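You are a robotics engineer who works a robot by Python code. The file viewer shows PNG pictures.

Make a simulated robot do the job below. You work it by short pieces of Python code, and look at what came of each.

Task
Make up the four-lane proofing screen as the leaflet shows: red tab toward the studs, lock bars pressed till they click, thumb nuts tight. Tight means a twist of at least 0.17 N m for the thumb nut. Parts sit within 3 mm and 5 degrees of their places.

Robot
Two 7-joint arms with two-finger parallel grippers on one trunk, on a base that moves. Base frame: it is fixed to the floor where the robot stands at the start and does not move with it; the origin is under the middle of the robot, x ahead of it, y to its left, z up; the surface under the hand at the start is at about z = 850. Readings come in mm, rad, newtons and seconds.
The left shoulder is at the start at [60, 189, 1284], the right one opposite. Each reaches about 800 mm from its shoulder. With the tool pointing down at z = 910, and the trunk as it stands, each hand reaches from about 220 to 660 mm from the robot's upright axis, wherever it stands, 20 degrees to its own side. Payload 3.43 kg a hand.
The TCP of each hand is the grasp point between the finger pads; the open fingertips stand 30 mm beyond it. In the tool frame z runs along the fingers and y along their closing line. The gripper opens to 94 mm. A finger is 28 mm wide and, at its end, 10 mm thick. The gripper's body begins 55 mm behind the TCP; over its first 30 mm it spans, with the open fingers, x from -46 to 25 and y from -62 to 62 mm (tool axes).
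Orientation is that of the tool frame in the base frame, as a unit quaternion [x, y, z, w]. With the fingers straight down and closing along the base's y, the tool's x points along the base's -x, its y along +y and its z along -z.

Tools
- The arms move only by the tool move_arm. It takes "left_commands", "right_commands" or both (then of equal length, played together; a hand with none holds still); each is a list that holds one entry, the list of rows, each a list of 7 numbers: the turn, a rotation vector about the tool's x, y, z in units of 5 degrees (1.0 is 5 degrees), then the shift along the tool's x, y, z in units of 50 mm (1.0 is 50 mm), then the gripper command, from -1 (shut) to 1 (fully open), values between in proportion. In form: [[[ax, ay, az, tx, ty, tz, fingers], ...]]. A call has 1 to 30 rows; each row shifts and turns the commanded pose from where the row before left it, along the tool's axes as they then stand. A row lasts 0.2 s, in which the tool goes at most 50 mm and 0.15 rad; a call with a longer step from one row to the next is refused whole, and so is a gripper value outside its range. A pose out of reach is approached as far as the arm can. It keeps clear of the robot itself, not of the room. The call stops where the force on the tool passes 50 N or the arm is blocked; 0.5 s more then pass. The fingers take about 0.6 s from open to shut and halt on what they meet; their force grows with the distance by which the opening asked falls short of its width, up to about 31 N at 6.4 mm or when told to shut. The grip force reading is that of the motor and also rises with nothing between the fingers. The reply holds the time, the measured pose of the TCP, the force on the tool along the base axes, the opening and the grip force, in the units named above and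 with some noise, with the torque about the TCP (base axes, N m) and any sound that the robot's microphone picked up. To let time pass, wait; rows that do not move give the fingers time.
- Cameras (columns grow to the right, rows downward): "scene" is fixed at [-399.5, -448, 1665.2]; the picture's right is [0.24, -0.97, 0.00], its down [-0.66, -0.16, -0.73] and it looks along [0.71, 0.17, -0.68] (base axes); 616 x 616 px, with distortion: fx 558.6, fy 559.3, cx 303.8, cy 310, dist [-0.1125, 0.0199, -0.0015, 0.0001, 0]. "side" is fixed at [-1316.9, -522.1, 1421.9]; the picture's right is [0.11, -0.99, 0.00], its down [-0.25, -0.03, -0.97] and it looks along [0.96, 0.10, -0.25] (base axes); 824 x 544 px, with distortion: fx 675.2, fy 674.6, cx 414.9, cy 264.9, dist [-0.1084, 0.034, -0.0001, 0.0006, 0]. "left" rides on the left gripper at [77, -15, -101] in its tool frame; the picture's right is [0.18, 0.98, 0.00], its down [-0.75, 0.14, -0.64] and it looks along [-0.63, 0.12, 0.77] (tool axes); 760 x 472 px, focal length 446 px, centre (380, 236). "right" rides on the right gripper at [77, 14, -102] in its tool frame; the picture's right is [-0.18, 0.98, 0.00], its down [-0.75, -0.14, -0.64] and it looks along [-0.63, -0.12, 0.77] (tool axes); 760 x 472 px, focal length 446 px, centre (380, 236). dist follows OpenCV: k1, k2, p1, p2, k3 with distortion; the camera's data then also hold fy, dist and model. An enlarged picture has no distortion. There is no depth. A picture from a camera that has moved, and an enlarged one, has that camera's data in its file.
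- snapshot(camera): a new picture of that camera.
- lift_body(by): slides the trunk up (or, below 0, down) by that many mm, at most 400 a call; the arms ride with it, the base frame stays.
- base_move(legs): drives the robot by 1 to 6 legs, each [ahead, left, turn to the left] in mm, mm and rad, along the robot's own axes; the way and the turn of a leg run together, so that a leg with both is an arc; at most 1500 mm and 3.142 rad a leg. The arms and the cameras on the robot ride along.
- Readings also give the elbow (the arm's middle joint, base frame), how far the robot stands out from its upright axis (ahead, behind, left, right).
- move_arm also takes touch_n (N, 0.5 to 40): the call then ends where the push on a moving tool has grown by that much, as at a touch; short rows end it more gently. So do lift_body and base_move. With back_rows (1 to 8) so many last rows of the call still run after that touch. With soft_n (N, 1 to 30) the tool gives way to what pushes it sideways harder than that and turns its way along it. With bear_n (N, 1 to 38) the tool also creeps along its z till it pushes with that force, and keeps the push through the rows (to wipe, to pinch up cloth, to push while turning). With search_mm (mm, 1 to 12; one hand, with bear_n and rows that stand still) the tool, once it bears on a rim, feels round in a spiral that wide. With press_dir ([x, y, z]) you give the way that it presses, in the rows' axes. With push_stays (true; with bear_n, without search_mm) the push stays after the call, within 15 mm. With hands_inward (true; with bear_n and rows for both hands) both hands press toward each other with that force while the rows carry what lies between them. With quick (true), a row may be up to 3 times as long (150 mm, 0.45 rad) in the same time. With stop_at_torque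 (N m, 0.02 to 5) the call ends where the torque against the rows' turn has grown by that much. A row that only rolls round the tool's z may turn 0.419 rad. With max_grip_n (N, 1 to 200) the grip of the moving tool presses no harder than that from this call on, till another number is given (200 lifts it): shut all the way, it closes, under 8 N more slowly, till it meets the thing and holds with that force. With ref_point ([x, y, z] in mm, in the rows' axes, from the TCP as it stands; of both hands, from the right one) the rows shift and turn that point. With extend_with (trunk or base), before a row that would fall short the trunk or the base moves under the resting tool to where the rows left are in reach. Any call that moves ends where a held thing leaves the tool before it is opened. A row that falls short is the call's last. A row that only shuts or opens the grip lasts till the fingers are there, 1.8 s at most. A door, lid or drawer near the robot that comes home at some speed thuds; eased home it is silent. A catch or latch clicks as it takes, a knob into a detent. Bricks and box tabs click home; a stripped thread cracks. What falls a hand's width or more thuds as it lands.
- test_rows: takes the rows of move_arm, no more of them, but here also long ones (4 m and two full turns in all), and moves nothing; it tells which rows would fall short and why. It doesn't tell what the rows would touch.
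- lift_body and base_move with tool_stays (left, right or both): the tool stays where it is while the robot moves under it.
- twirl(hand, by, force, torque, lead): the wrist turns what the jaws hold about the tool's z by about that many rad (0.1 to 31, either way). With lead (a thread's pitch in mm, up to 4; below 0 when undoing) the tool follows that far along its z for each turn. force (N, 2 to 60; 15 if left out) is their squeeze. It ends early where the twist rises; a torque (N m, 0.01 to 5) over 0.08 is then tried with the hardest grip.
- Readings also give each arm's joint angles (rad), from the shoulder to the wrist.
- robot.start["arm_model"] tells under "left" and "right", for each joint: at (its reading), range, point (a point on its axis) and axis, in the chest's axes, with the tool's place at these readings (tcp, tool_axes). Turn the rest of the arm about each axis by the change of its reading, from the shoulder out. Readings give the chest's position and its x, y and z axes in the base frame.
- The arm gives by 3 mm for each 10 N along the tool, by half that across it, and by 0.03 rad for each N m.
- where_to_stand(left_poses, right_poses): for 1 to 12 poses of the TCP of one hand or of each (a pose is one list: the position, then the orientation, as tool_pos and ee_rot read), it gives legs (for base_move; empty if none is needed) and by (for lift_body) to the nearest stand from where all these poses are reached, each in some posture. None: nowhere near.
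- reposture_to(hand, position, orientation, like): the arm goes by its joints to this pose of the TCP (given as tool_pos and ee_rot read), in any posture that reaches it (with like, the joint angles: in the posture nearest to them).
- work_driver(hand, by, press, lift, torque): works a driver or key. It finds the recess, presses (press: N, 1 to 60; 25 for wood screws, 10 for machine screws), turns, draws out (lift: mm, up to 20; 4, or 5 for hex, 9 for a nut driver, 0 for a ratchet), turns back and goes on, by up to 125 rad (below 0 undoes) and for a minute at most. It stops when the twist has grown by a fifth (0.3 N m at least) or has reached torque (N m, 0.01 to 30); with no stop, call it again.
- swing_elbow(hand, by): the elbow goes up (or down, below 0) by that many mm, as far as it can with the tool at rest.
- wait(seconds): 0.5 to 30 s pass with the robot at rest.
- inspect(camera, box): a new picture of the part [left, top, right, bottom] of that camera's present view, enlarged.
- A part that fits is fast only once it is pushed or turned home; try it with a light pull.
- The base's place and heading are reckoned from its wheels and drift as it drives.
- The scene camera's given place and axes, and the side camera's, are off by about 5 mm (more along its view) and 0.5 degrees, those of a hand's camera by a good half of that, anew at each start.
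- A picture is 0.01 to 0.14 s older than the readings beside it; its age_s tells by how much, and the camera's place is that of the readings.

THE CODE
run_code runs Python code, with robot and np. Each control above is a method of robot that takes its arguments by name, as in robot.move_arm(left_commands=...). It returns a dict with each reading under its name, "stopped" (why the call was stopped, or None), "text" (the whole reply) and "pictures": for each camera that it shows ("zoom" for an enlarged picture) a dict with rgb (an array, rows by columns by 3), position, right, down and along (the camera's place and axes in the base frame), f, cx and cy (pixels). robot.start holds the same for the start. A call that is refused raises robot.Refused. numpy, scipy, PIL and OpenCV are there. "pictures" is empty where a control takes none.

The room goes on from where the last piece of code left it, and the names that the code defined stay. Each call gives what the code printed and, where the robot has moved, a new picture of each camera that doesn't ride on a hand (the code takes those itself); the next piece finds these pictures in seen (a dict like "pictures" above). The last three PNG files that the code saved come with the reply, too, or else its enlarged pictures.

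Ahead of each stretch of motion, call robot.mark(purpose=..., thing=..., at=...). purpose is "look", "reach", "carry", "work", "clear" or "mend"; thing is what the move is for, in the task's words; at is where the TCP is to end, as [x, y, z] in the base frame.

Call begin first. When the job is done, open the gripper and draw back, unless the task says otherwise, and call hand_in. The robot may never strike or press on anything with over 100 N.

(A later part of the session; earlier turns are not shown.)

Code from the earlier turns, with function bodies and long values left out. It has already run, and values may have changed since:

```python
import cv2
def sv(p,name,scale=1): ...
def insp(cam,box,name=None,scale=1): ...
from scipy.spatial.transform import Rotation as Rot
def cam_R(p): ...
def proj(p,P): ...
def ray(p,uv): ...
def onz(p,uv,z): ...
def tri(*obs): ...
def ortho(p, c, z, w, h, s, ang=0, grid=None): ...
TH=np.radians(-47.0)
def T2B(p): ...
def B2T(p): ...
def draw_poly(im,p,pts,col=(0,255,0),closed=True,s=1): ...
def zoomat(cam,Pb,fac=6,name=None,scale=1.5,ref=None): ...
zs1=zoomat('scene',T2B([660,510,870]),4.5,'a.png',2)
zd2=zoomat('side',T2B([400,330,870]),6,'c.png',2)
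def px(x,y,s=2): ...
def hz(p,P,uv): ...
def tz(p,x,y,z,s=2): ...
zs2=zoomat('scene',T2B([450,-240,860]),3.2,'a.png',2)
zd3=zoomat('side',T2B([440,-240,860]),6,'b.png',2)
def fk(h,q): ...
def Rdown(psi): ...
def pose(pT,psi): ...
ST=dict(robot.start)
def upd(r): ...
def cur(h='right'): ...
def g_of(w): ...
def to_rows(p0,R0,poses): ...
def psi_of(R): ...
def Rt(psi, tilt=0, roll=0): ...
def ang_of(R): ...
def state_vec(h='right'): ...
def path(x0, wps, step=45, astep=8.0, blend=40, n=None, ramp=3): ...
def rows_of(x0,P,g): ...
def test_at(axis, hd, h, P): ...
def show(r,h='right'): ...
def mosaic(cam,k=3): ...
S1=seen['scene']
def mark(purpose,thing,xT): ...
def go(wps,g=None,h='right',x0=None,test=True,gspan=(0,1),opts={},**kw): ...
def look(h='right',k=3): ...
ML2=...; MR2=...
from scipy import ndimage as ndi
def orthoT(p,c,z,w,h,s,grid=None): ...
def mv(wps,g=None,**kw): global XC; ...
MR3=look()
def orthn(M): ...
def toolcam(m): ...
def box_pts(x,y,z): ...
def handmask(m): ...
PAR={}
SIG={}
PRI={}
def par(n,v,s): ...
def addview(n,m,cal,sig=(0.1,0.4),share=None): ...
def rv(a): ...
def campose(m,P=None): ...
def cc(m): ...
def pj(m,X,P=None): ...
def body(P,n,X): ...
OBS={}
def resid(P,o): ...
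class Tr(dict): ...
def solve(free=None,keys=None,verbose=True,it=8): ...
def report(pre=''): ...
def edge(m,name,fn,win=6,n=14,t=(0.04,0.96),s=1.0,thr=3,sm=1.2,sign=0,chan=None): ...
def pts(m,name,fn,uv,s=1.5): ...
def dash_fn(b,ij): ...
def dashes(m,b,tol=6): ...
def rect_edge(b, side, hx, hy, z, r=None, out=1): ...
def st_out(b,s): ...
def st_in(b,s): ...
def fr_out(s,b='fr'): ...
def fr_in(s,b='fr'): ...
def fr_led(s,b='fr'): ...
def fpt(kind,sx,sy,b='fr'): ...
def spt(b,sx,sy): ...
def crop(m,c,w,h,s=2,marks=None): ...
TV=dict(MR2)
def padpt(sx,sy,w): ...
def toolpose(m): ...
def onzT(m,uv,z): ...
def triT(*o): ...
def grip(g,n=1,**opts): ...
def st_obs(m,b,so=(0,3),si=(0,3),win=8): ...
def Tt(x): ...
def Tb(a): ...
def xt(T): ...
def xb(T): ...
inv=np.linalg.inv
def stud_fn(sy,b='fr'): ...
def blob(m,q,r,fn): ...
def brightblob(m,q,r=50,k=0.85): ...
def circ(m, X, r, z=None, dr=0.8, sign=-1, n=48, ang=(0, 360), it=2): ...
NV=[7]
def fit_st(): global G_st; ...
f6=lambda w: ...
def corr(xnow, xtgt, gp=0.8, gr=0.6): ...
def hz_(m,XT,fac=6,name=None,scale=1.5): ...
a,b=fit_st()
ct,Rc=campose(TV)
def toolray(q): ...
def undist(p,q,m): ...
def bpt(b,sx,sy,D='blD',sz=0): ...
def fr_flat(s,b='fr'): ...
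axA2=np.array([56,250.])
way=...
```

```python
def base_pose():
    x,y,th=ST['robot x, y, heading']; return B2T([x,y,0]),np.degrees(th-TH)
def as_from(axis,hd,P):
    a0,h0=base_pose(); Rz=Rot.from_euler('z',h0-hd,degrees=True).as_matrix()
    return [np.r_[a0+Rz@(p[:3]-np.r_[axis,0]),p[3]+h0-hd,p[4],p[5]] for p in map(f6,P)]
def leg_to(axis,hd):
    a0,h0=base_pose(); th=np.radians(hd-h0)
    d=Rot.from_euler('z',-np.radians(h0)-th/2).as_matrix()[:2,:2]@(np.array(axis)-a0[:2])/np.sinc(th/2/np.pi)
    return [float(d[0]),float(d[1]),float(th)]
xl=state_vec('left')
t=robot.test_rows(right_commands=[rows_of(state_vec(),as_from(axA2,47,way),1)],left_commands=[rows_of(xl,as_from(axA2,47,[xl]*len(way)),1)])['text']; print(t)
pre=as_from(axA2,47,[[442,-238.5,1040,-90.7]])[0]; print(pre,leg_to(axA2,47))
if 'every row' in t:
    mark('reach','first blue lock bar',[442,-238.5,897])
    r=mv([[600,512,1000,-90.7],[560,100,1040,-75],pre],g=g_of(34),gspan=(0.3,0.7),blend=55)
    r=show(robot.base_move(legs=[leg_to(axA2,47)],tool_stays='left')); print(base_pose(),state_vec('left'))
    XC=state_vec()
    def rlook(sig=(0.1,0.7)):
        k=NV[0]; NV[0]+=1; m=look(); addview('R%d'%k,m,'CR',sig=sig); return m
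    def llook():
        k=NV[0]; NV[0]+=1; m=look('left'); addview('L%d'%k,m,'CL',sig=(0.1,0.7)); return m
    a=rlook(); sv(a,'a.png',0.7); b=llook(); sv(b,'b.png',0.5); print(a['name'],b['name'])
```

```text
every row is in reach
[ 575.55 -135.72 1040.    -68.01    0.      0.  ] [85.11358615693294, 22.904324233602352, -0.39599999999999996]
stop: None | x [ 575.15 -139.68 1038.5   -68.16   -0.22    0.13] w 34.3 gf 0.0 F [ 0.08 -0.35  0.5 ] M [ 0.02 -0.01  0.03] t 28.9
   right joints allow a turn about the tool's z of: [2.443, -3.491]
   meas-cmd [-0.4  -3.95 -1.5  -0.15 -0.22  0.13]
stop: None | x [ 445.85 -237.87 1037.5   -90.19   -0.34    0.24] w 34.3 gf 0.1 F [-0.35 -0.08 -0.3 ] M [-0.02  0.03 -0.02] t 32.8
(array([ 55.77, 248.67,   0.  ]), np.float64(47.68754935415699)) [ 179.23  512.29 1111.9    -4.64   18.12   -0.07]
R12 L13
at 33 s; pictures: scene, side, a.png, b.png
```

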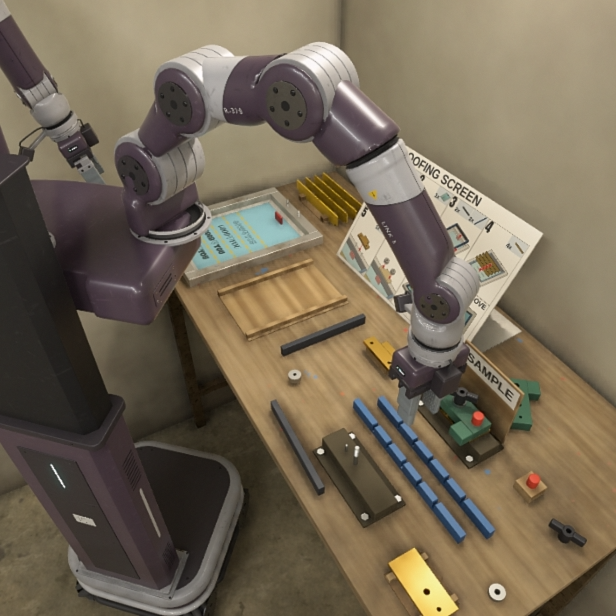

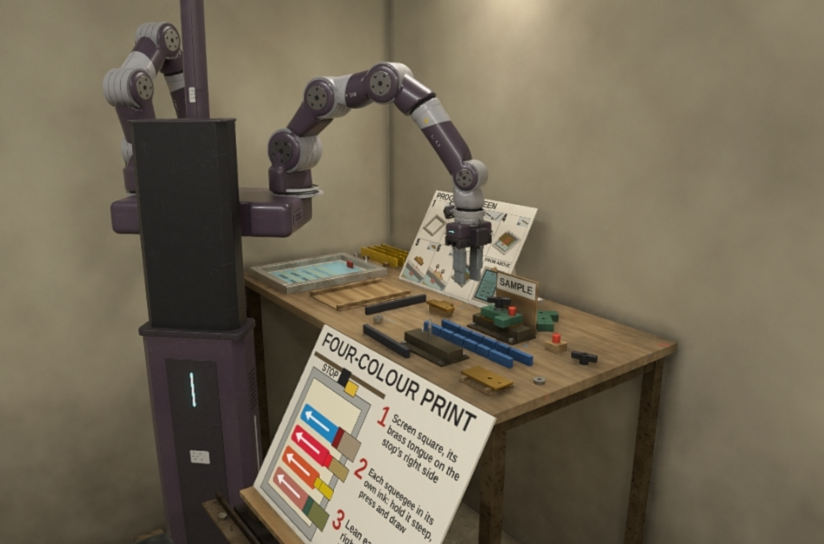

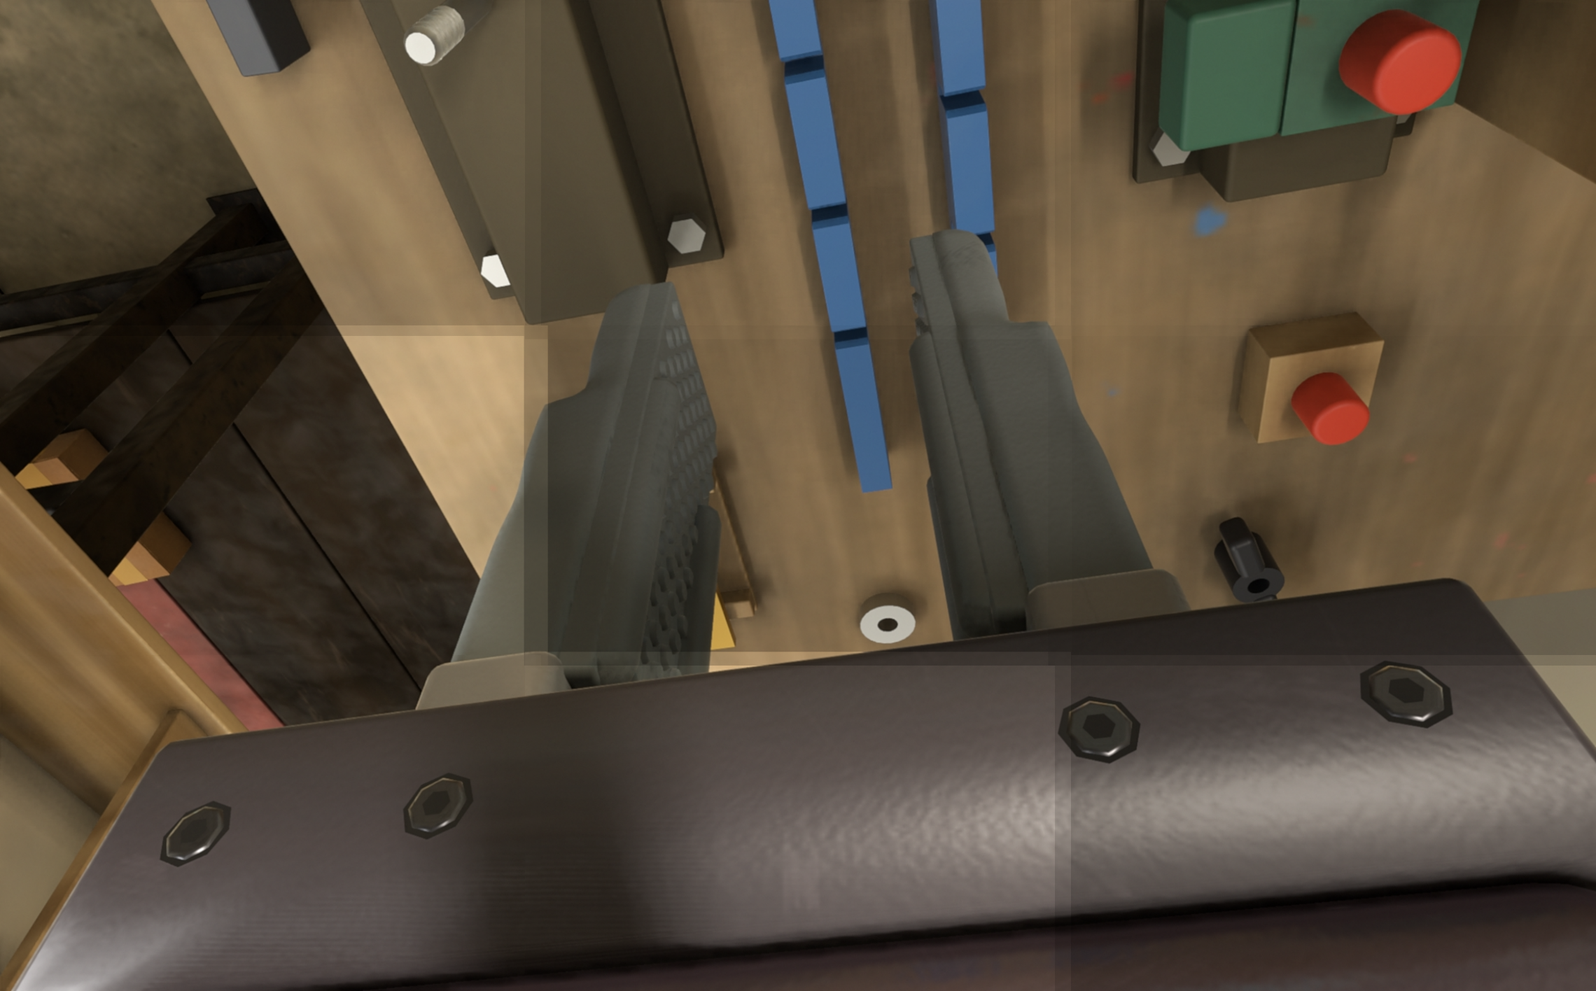

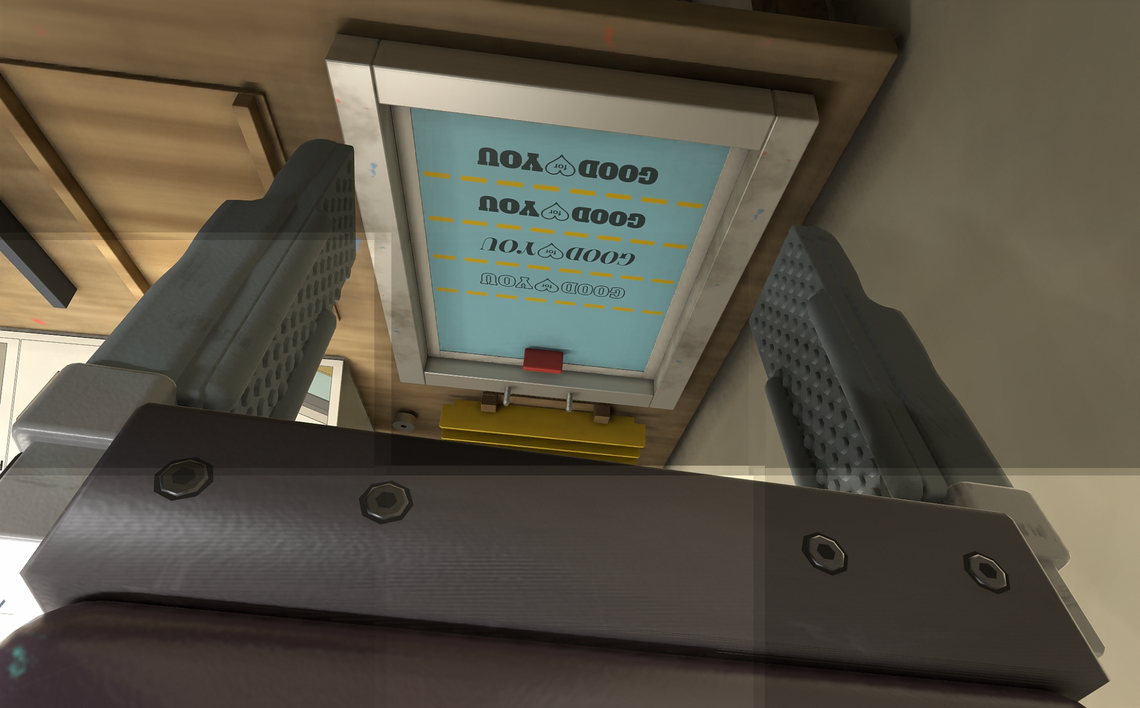

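```python
OLD=dict(OBS); OBS.clear()
par('frA',PAR['fr'].copy(),[5,5,0.5,1]); par('stA',xb(Tb(PAR['fr'])@Tb([0.45,0.5,-18.8,0]))[:4],[5,5,0.5,1])
def fr_obs_L(b,fb,w):
    for s in (0,1,3): edge(b,'fo%d'%s,fr_out(s,fb),win=w)
    edge(b,'fi2',fr_in(2,fb),win=w)
for i in range(3):
    w=10 if i==0 else 4
    st_obs(b,'stA',so=(),si=(0,1,3),win=w); fr_obs_L(b,'frA',w); solve(free=['frA','stA'],verbose=i==2)
print(xb(inv(Tb(PAR['frA']))@Tb(PAR['stA'])))
def bar_side(bn,sy,D='blD',xr=(-1,1),top=False):
    def fn(P,c):
        d=P[D]; T=Tb(P[bn]); cl=T[:3,:3].T@(c-T[:3,3]); z=-d[2] if (sy*cl[1]>d[1]/2 and not top) else 0
        return body(P,bn,[[xr[0]*d[0]/2,sy*d[1]/2,z],[xr[1]*d[0]/2,sy*d[1]/2,z]])
    return fn
def bar_x(bn,xf,zf=lambda P:0,D='blD'): return lambda P,c: body(P,bn,[[xf(P),-P[D][1]/2,zf(P)],[xf(P),P[D][1]/2,zf(P)]])
par('b1',[442.3,-238.5,872.4,-90.67],[5,5,0.8,2]); par('b2',[484.6,-255.8,872.4,-90.46],[5,5,0.8,2])
for i in range(2):
    for bn in('b1','b2'):
        for sy in(1,-1): edge(a,bn+'s%d'%sy,bar_side(bn,sy),win=16 if i==0 else 5,chan=(1,0,-1),n=24)
    edge(a,'b1e',bar_x('b1',lambda P:P['blD'][0]/2),win=16,chan=(1,0,-1),n=3,t=(.3,.7))
    solve(free=['b1','b2'],verbose=i==1)
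report('R12'); R12=a
sv(orthoT(a,[463,-300],872.4,200,80,7,None),'a.png')
```

```text
frA [477.6  514.16 873.18  -0.19] +- [0.16 0.08 0.15 0.04]
stA [478.28 514.65 854.07  -0.13] +- [0.21 0.05 0.18 0.04]
[  0.68   0.48 -19.1    0.06   0.     0.  ]
b1 [ 442.36 -233.47  872.29  -90.65] +- [5.   0.7  0.79 1.97]
b2 [ 484.6  -255.8   872.4   -90.46] +- [5.  5.  0.8 2. ]
  R12:b1e n=2 mean -0.03 rms 0.03
at 33 s; pictures: a.png
```

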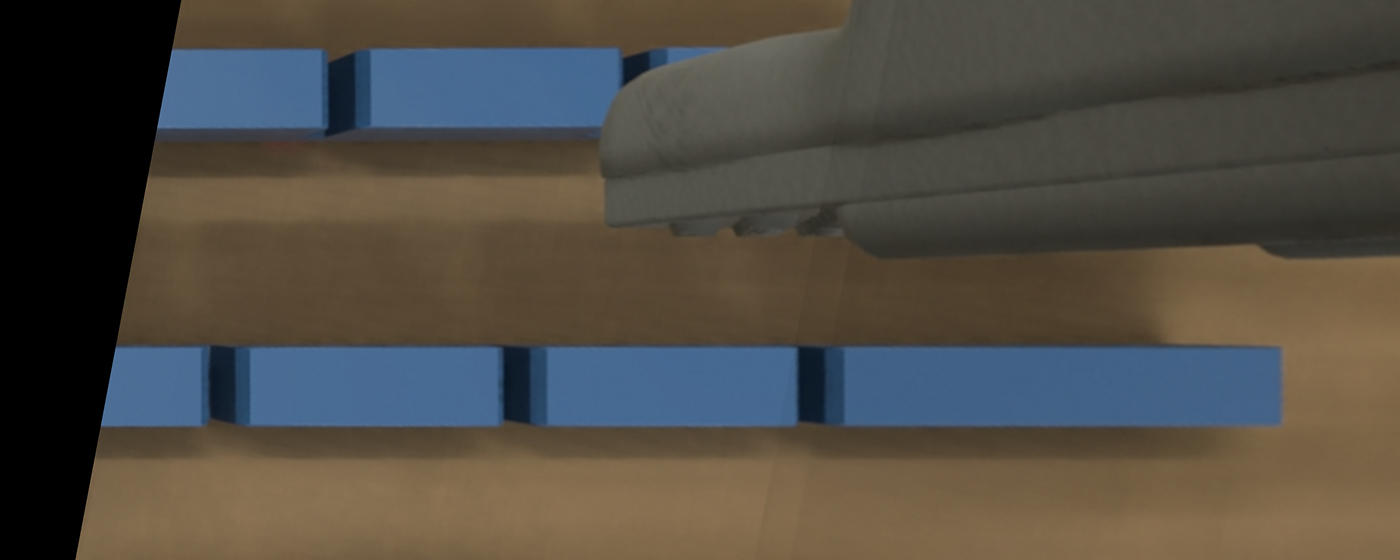

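```python
PAR['b1'][:]=[447.7,-231.6,875,-90.1]; PAR['b2'][:]=[490.1,-248.5,875,-90.0]
for n in('b1','b2'): PRI[n][:]=PAR[n]; SIG[n][2]=3
par('sl',[3.3],[0.15]); PAR['blD'][:]=[298.3,11.3,21,42]; PRI['blD'][:]=PAR['blD']; SIG['blD'][:]=[0.6,0.5,0.3,0.01]
def blue_obs(m,bn,w=5,ws=4,slots=(-2,-1,0,1,2),end=True):
    for sy in(1,-1): edge(m,bn+'s%d'%sy,bar_side(bn,sy),win=w,chan=(1,0,-1),n=24)
    if end: edge(m,bn+'e',bar_x(bn,lambda P:P['blD'][0]/2),win=w,chan=(1,0,-1),n=4,t=(.3,.7),s=0.7)
    for i in slots: edge(m,bn+'k%d'%i,bar_x(bn,lambda P,i=i:i*P['blD'][3]+P['sl'][0]),win=ws,chan=(.3,.3,.3),sign=1,n=4,t=(.3,.7),thr=1.5,s=0.7)
for i in range(2):
    blue_obs(a,'b1',8,4); blue_obs(a,'b2',8,4,slots=(0,)); solve(free=['b1','b2','blD','sl'],verbose=i==1)
report('R12'); print(toolpose(a))
XC=toolpose(a); B=PAR['b1']
r=mv([[B[0],B[1],B[2]+48,B[3]]],step=35)
a=rlook(); sv(a,'a.png',0.6)
for i in range(3):
    blue_obs(a,'b1',14 if i==0 else 5,7 if i==0 else 4); blue_obs(a,'b2',14 if i==0 else 5,7 if i==0 else 4); solve(free=['b1','b2','blD','sl',a['vp'],'v_R12'],verbose=i==2)
report(a['name']); print(toolpose(a))
```

```text
b1 [ 446.29 -230.34  877.59  -90.16] +- [0.06 0.2  0.32 0.04]
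b2 [ 491.1  -254.12  856.55  -90.17] +- [0.21 0.67 1.93 0.13]
blD [296.49  10.4   20.69  42.  ] +- [0.39 0.06 0.3  0.01]
sl [3.53] +- [0.14]
  R12:b1s1 n=24 mean -0.45 rms 0.52
  R12:b1s-1 n=24 mean 0.33 rms 0.97
  R12:b1e n=4 mean -0.44 rms 0.44
  R12:b1k0 n=4 mean -0.05 rms 0.13
  R12:b1k2 n=4 mean 0.43 rms 0.44
  R12:b2s1 n=12 mean 1.04 rms 1.05
  R12:b2s-1 n=22 mean -0.56 rms 0.67
  R12:b2k0 n=4 mean 0.01 rms 0.04
[ 445.58 -237.29 1038.78  -90.19   -0.06    0.18]
stop: None | x [ 446.27 -229.65  925.5   -90.19   -0.34    0.24] w 34.3 gf 0.0 F [-0.43  0.13  0.  ] M [ 0.01  0.01 -0.06] t 34.4
   right joints allow a turn about the tool's z of: [2.443, -3.491]
   meas-cmd [-0.03  0.69 -0.09 -0.03 -0.34  0.24]
b1 [ 445.58 -230.53  878.11  -90.19] +- [0.55 0.56 0.55 0.08]
b2 [ 489.05 -250.65  867.53  -90.07] +- [0.6  0.62 0.98 0.1 ]
blD [296.56   9.98  20.75  42.  ] +- [0.39 0.04 0.3  0.01]
sl [3.52] +- [0.14]
v_R14 [-0.05 -0.12 -0.1  -0.88  0.19  0.16] +- [0.09 0.08 0.08 0.53 0.55 0.51]
v_R12 [ 0.13  0.26  0.22  0.94 -0.06 -0.37] +- [0.09 0.08 0.08 0.54 0.55 0.51]
  R14:b1s1 n=24 mean 0.36 rms 0.68
  R14:b1s-1 n=23 mean -0.50 rms 1.10
  R14:b1k-1 n=4 mean -0.03 rms 0.03
  R14:b1k0 n=4 mean 0.15 rms 0.15
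  R14:b2s1 n=22 mean 0.02 rms 0.72
  R14:b2k-1 n=4 mean -0.09 rms 0.10
[ 444.61 -230.    925.63  -90.23   -0.22    0.04]
at 34 s; pictures: scene, side, a.png
```

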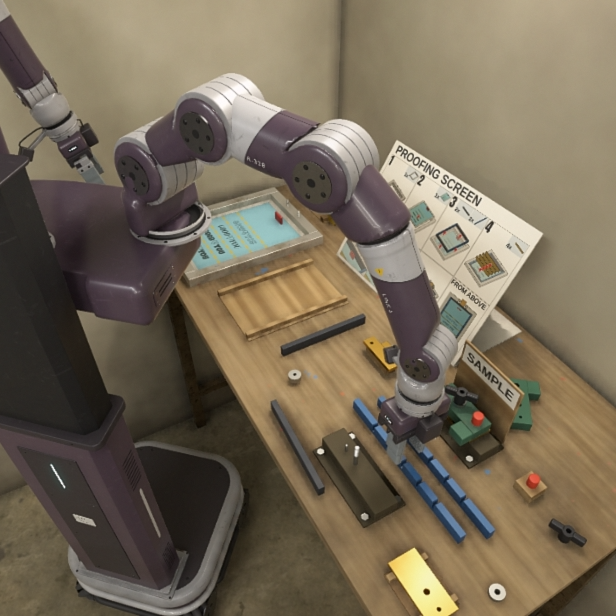

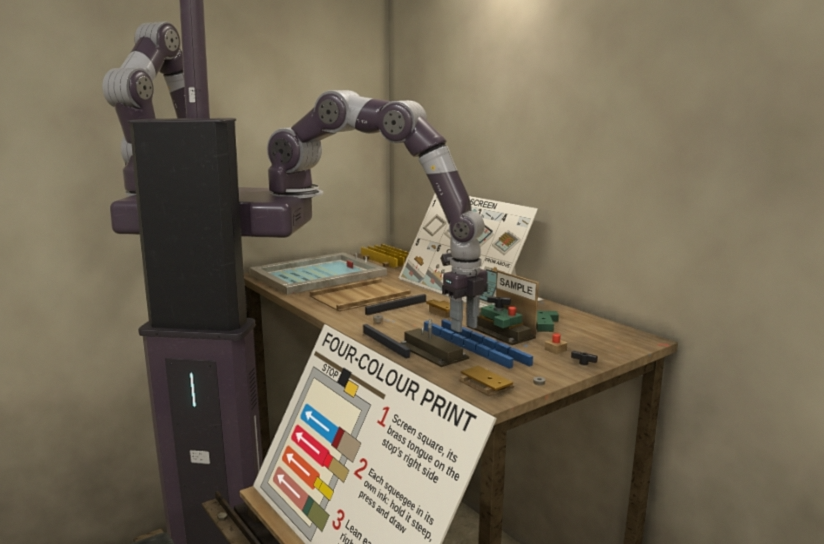

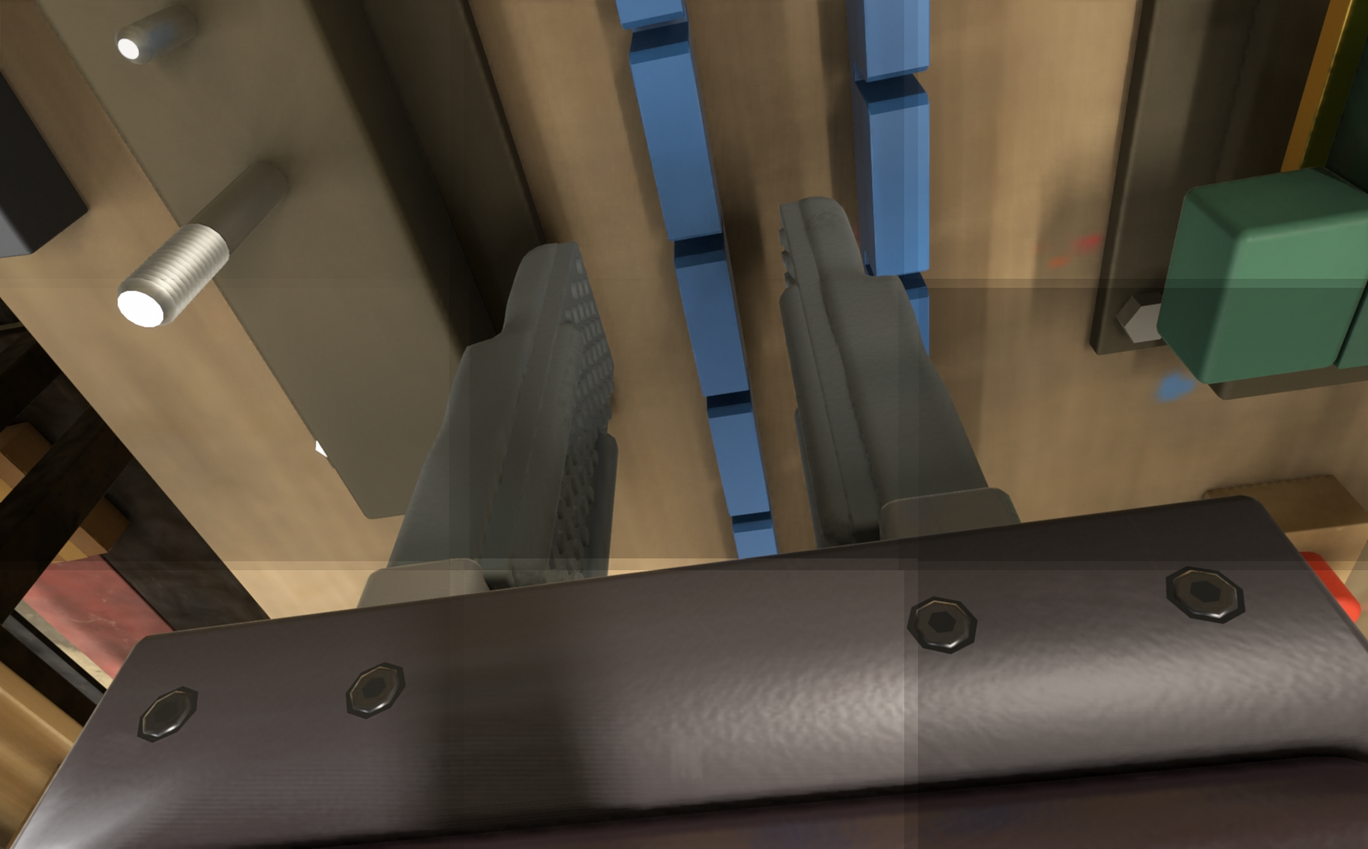

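```python
from scipy.signal import find_peaks
def prof(m,bn,xs,ys,z=0):
    gx,gy=np.meshgrid(xs,ys,indexing='ij'); X=body(PAR,bn,np.dstack([gx,gy,0*gx+z])); q=pj(m,X).astype(np.float32)
    bad=cv2.remap(m['mask'].astype(np.uint8),q[...,0],q[...,1],cv2.INTER_NEAREST,borderValue=1)>0
    return cv2.remap(m['rgb'].astype(np.float32),q[...,0],q[...,1],cv2.INTER_LINEAR),bad
OBS={k:v for k,v in OBS.items() if k[0]=='L'}
PAR['b1'][:]=[447.7,-231.6,875,-90.1]; PAR['b2'][:]=[490.1,-248.5,875,-90.0]; PAR['v_R12'][:]=0; PAR['v_R14'][:]=0; PAR['blD'][:]=PRI['blD']; PAR['sl'][:]=3.3
xs=np.arange(-60,160,0.05)
for m in (R12,a):
    p,bad=prof(m,'b1',xs,np.arange(-3,3,0.2)); g=ndi.gaussian_filter1d(p.mean(1)[:,2],4,order=1)*20
    i,_=find_peaks(np.abs(g),height=25); print([(round(xs[j],2),int(g[j])) for j in i if not bad[j].any()])
    ys=np.arange(-10,10,0.05)
    for x0 in (-30,10,55,110):
        p,bad=prof(m,'b1',np.arange(x0,x0+15,0.5),ys); g=ndi.gaussian_filter1d(p.mean(0)[:,2],4,order=1)*20
        i,_=find_peaks(np.abs(g),height=25); print('  ',x0,[(round(ys[j],2),int(g[j])) for j in i if not bad[:,j].any()])
sv(orthoT(a,[463,-260],875,160,80,9,None),'a.png')
```

```text
[(np.float64(-1.8), -60), (np.float64(-0.75), -93), (np.float64(2.95), 71), (np.float64(5.0), 74), (np.float64(40.35), -100), (np.float64(44.1), 66), (np.float64(46.45), 62), (np.float64(81.45), -109), (np.float64(85.25), 53), (np.float64(87.95), 52), (np.float64(149.25), -41)]
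   -30 []
   10 [(np.float64(-6.9), 130), (np.float64(4.15), -117)]
   55 [(np.float64(-7.0), 115), (np.float64(4.15), -108)]
   110 [(np.float64(-7.0), 102), (np.float64(4.05), -91)]
[(np.float64(-43.6), -79), (np.float64(-42.6), -67), (np.float64(-41.85), -44), (np.float64(-38.8), 90), (np.float64(-36.85), 75), (np.float64(-2.1), -105), (np.float64(1.65), 42), (np.float64(4.15), 66), (np.float64(38.4), -135), (np.float64(42.1), 47), (np.float64(45.1), 80)]
   -30 [(np.float64(-6.9), 131), (np.float64(4.0), -114), (np.float64(4.75), -34)]
   10 [(np.float64(-7.0), 96), (np.float64(3.9), -90), (np.float64(4.7), -42)]
   55 []
   110 []
at 34 s; pictures: a.png
```

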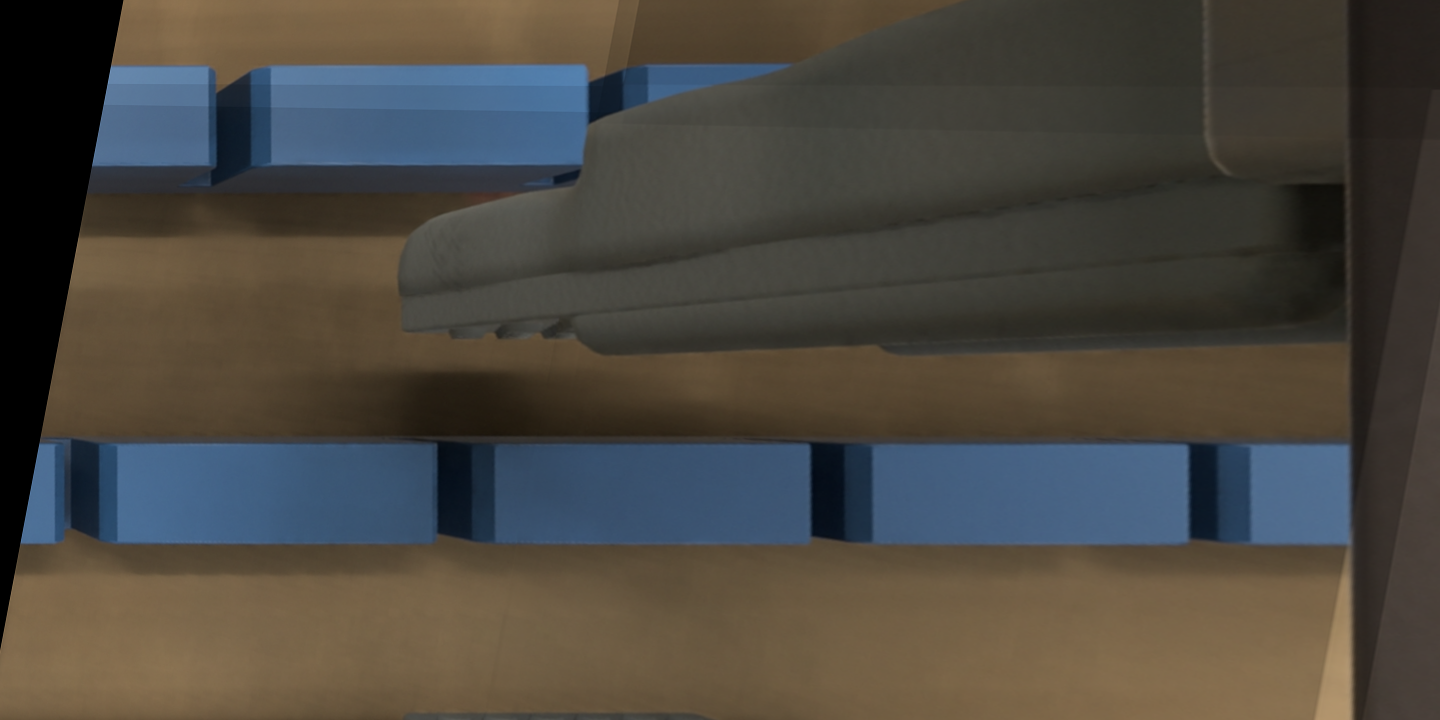

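```python
def blue_obs(m,bn,wy=5,wx=6,end=True):
    for k in [k for k in OBS if k.startswith(m['name']+':'+bn)]: OBS.pop(k)
    add=lambda n,fn,X,s: OBS.__setitem__(m['name']+':'+bn+n,dict(kind='edge',view=m['name'],fn=fn,uv=pj(m,body(PAR,bn,X)),s=s))
    ys=np.arange(-5.6-wy,5.6+wy,0.05); E={1:[],-1:[]}
    for x0 in [s+d for s in(-126,-84,-42,0,42,84,110) for d in(7,14,21,28)]:
        p,bad=prof(m,bn,np.arange(x0,x0+6,0.3),ys); p=p.mean(0); g=ndi.gaussian_filter1d(p[:,2]-0.5*p[:,0],4,order=1)*20
        i,j=g.argmax(),g.argmin()
        if not bad[:,i].any() and not bad[:,j].any() and 10.3<ys[j]-ys[i]<12.1: E[-1].append([x0+3,ys[i],0]); E[1].append([x0+3,ys[j],0])
    for sy in E:
        if E[sy]: add('s%d'%sy,bar_side(bn,sy,top=True),E[sy],1)
    yc=np.median([e[1] for e in E[1]])-5.6 if E[1] else 0
    for k in range(-2,3):
        xs=np.arange(k*42-3.5-wx,k*42+3.5+wx,0.05); p,bad=prof(m,bn,xs,yc+np.arange(-2.5,2.5,0.2))
        g=ndi.gaussian_filter1d(np.sqrt(p.mean(1)[:,2]),4,order=1); g[bad.any(1)]=0
        if bad.mean()>0.45 or g.max()<0.02: continue
        i,_=find_peaks(g,height=0.35*g.max()); i=[j for j in i if 0<xs[j]-xs[g.argmin()]<7.8]
        if len(i)>=2: add('k%d'%k,bar_x(bn,lambda P,k=k:k*P['blD'][3]+P['sl'][0]),[[xs[i[-1]],yc,0]],0.35)
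    if end:
        xs=np.arange(149.5-wx,149.5+wx,0.05); p,bad=prof(m,bn,xs,yc+np.arange(-2.5,2.5,0.2)); p=p.mean(1)
        if not bad.any(): add('e',bar_x(bn,lambda P:P['blD'][0]/2),[[xs[ndi.gaussian_filter1d(p[:,2]-p[:,0],4,order=1).argmin()],yc,0]],0.35)
par('sl',[3.45],[0.05]); par('blD',[299,11.2,21,42],[0.5,0.3,0.3,0.01]); par('b1',[446.3,-232,871.4,-90.1],[5,5,3,2]); par('b2',[489.5,-249.5,871.4,-90.1],[5,5,0.3,2])
for i in range(2):
    for m in (R12,a):
        for bn in('b1','b2'): blue_obs(m,bn)
    solve(free=['b1','b2','blD','sl',a['vp'],'v_R12'],verbose=i==1)
report('R1'); print(toolpose(a))
```

```text
b1 [ 446.06 -234.15  871.4   -90.17] +- [0.56 0.54 0.5  0.08]
b2 [ 488.24 -251.4   871.4   -90.01] +- [0.57 0.58 0.29 0.14]
blD [298.82  11.22  21.    42.  ] +- [0.32 0.04 0.3  0.01]
sl [3.45] +- [0.05]
v_R14 [ 0.   -0.02  0.02  0.09 -0.02 -0.24] +- [0.09 0.09 0.08 0.54 0.52 0.48]
v_R12 [-0.    0.02 -0.02 -0.07 -0.04  0.18] +- [0.08 0.08 0.08 0.55 0.55 0.5 ]
  R12:b1s1 n=17 mean -0.15 rms 0.18
  R12:b1s-1 n=17 mean 0.12 rms 0.15
  R12:b1k0 n=1 mean -0.01 rms 0.01
  R12:b1k1 n=1 mean -0.03 rms 0.03
  R12:b1k2 n=1 mean 0.14 rms 0.14
  R12:b1e n=1 mean -0.06 rms 0.06
  R12:b2s1 n=5 mean -0.00 rms 0.10
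  R12:b2s-1 n=5 mean 0.10 rms 0.14
  R12:b2k0 n=1 mean -0.03 rms 0.03
  R14:b1s1 n=10 mean 0.10 rms 0.10
  R14:b1s-1 n=10 mean -0.07 rms 0.07
  R14:b1k-1 n=1 mean 0.00 rms 0.00
  R14:b1k0 n=1 mean -0.01 rms 0.01
  R14:b1k1 n=1 mean -0.01 rms 0.01
  R14:b2s1 n=3 mean 0.12 rms 0.21
  R14:b2s-1 n=3 mean -0.22 rms 0.23
  R14:b2k-1 n=1 mean 0.02 rms 0.02
[ 445.4  -229.81  925.86  -90.21   -0.2     0.19]
at 34 s; pictures: none, as the robot has not moved
```

```python
B=PAR['b1']; tgt=f6([B[0],B[1],B[2]+24,B[3]]); XC=corr(toolpose(a),tgt,0.95,0.7)
r=mv([tgt+[0,0,10,0,0,0],tgt],g=g_of(22),step=12,ramp=2)
r=grip(-1)
def fit_blue(m,x0,free_tilt=True):
    bn='b'+m['name']; par(bn,x0,[5,5,5,3]+([0.3,0.5] if len(x0)>4 else []))
    for i in range(2): blue_obs(m,bn); solve(free=[bn],verbose=i==1)
    print([(k.split(bn)[-1],len(o['uv']),round(float(np.sqrt(np.mean(resid(PAR,o)**2))),1)) for k,o in OBS.items() if bn in k])
    return bn
a=rlook(); sv(a,'a.png',0.6); bn=fit_blue(a,PAR['b1'].copy()); print(toolpose(a))
G=inv(Tt(toolpose(a)))@Tb(PAR[bn]); print(G)
```

```text
stop: None | x [ 446.93 -236.42  903.1   -90.29    0.23   -0.28] w 22.0 gf 0.0 F [-0.55  1.47 13.5 ] M [ 0.14 -0.23  0.06] t 35.4
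   right joints allow a turn about the tool's z of: [2.443, -3.491]
   meas-cmd [ 0.87 -2.27  7.7  -0.12  0.23 -0.28]
stop: None | x [ 447.71 -236.46  901.2   -90.29    0.25   -0.64] w 0.1 gf 23.8 F [ 2.37  1.07 14.1 ] M [ 0.19 -0.15  0.02] t 36.2
   right joints allow a turn about the tool's z of: [2.443, -3.491]
bR15 [ 446.06 -234.15  871.4   -90.17] +- [5. 5. 5. 3.]
[]
[ 447.29 -236.66  901.18  -90.21    0.36   -0.47]
[[-1.    0.   -0.01  2.69]
 [ 0.    1.    0.01 -1.48]
 [ 0.01  0.01 -1.   29.75]
 [ 0.    0.    0.    1.  ]]
at 36 s; pictures: scene, side, a.png
```

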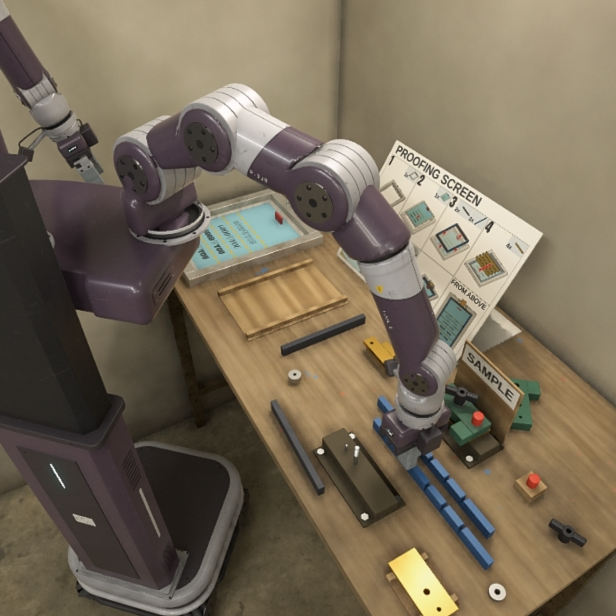

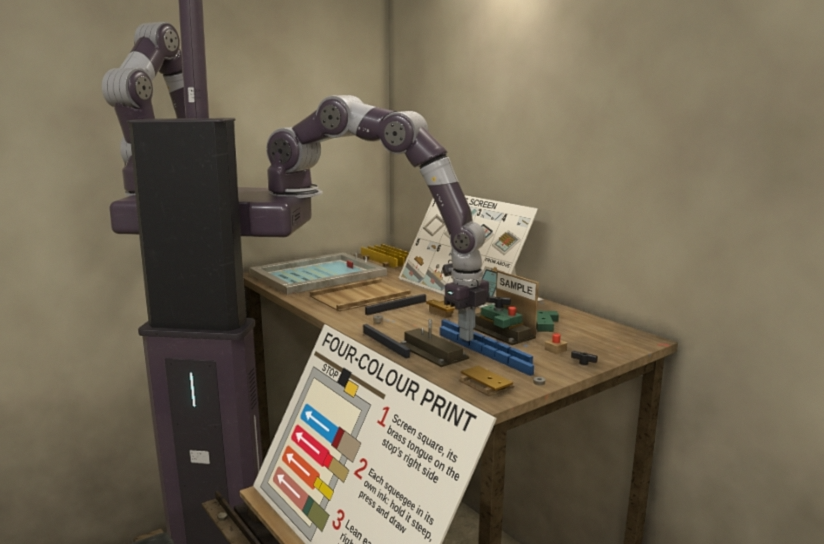

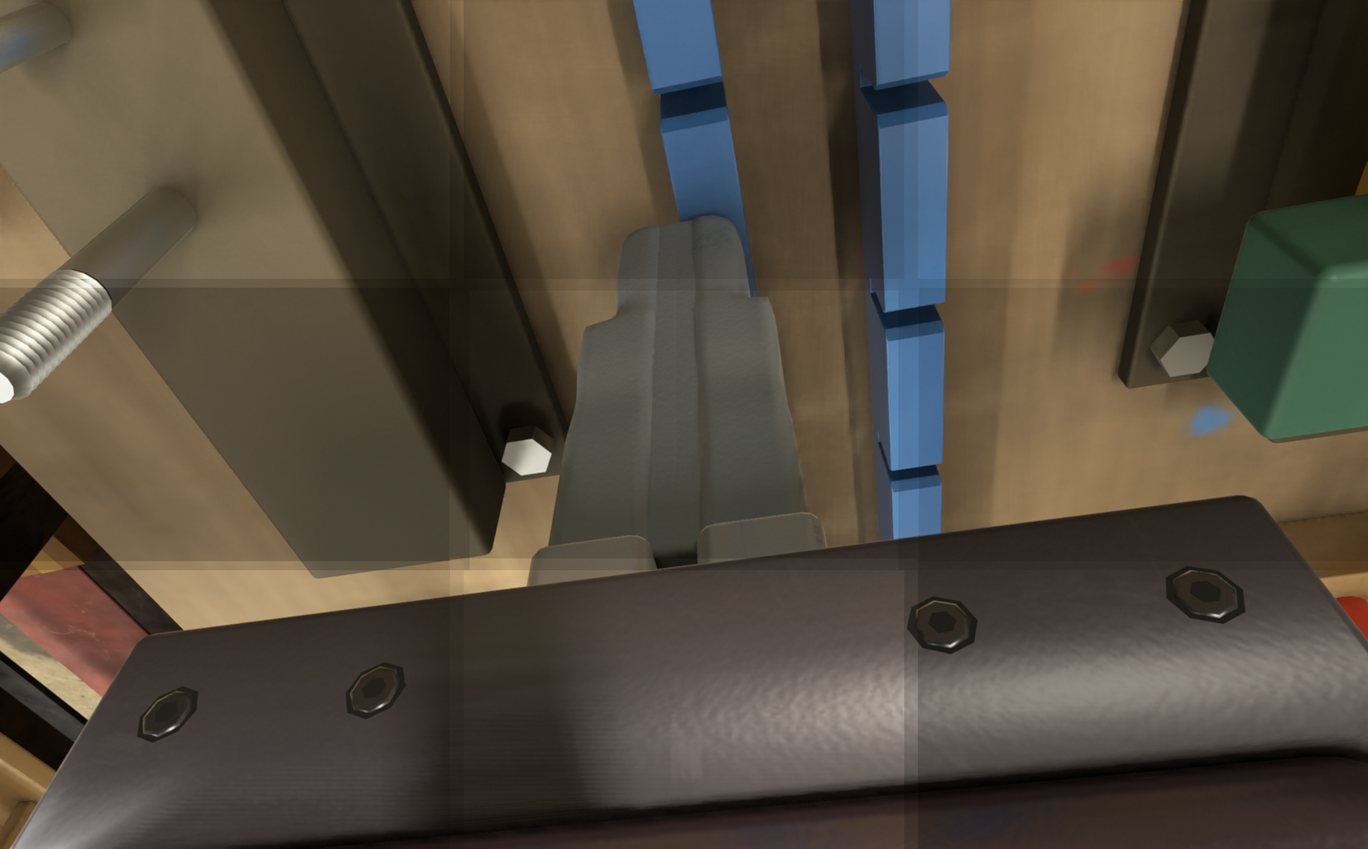

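```python
z1=zoomat('scene',T2B([450,-270,880]),3.2,'a.png',2)
z2=zoomat('side',T2B([440,-250,890]),5,'b.png',2)
sv(orthoT(a,[463,-260],871.4,160,120,7,10),'c.png')
print(r['text'])
```

```text
clock: 36.2
left_tool_pos: [497.0, 220.7, 1111.9]
left_ee_rot: [0.43, 0.889, -0.07, 0.141]
left_wrist_force: [0.2, 0.2, -0.1]
left_mean force: [-0.12, -0.03, -0.06]
left_torque: [0.02, -0.02, 0.01]
left_width: 94.1
left_gripper_force: 0.1
left_joint angles: [-0.258, -0.33, 0.902, 2.225, 1.133, 0.213, -1.754]
left_elbow: [337.5, 301.2, 1549.7]
right_tool_pos: [132.4, -488.7, 901.2]
right_ee_rot: [0.931, 0.364, 0.0, 0.006]
right_wrist_force: [2.4, -1.0, 14.1]
right_mean force: [0.81, 0.77, 14.28]
right_torque: [0.02, -0.24, 0.02]
right_width: 0.1
right_gripper_force: 23.8
right_joint angles: [1.916, 1.044, 0.515, 1.108, 0.016, 0.468, 0.475]
right_elbow: [180.9, -342.0, 1332.5]
right joints allow a turn about the tool's z of: [2.443, -3.491]
trunk travel left (down, up): [-856.0, 134.0]
robot x, y, heading: [219.8, 128.8, 0.014]
stands out: [339.0, 257.0, 269.0, 667.0]
chest position: [216.9, 127.3, 1284.7]
chest axes: [[0.9999, 0.0114, 0.0002], [-0.0114, 0.9999, 0.0], [-0.0002, 0.0, 1.0]]
at 36 s; pictures: a.png, b.png, c.png
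```

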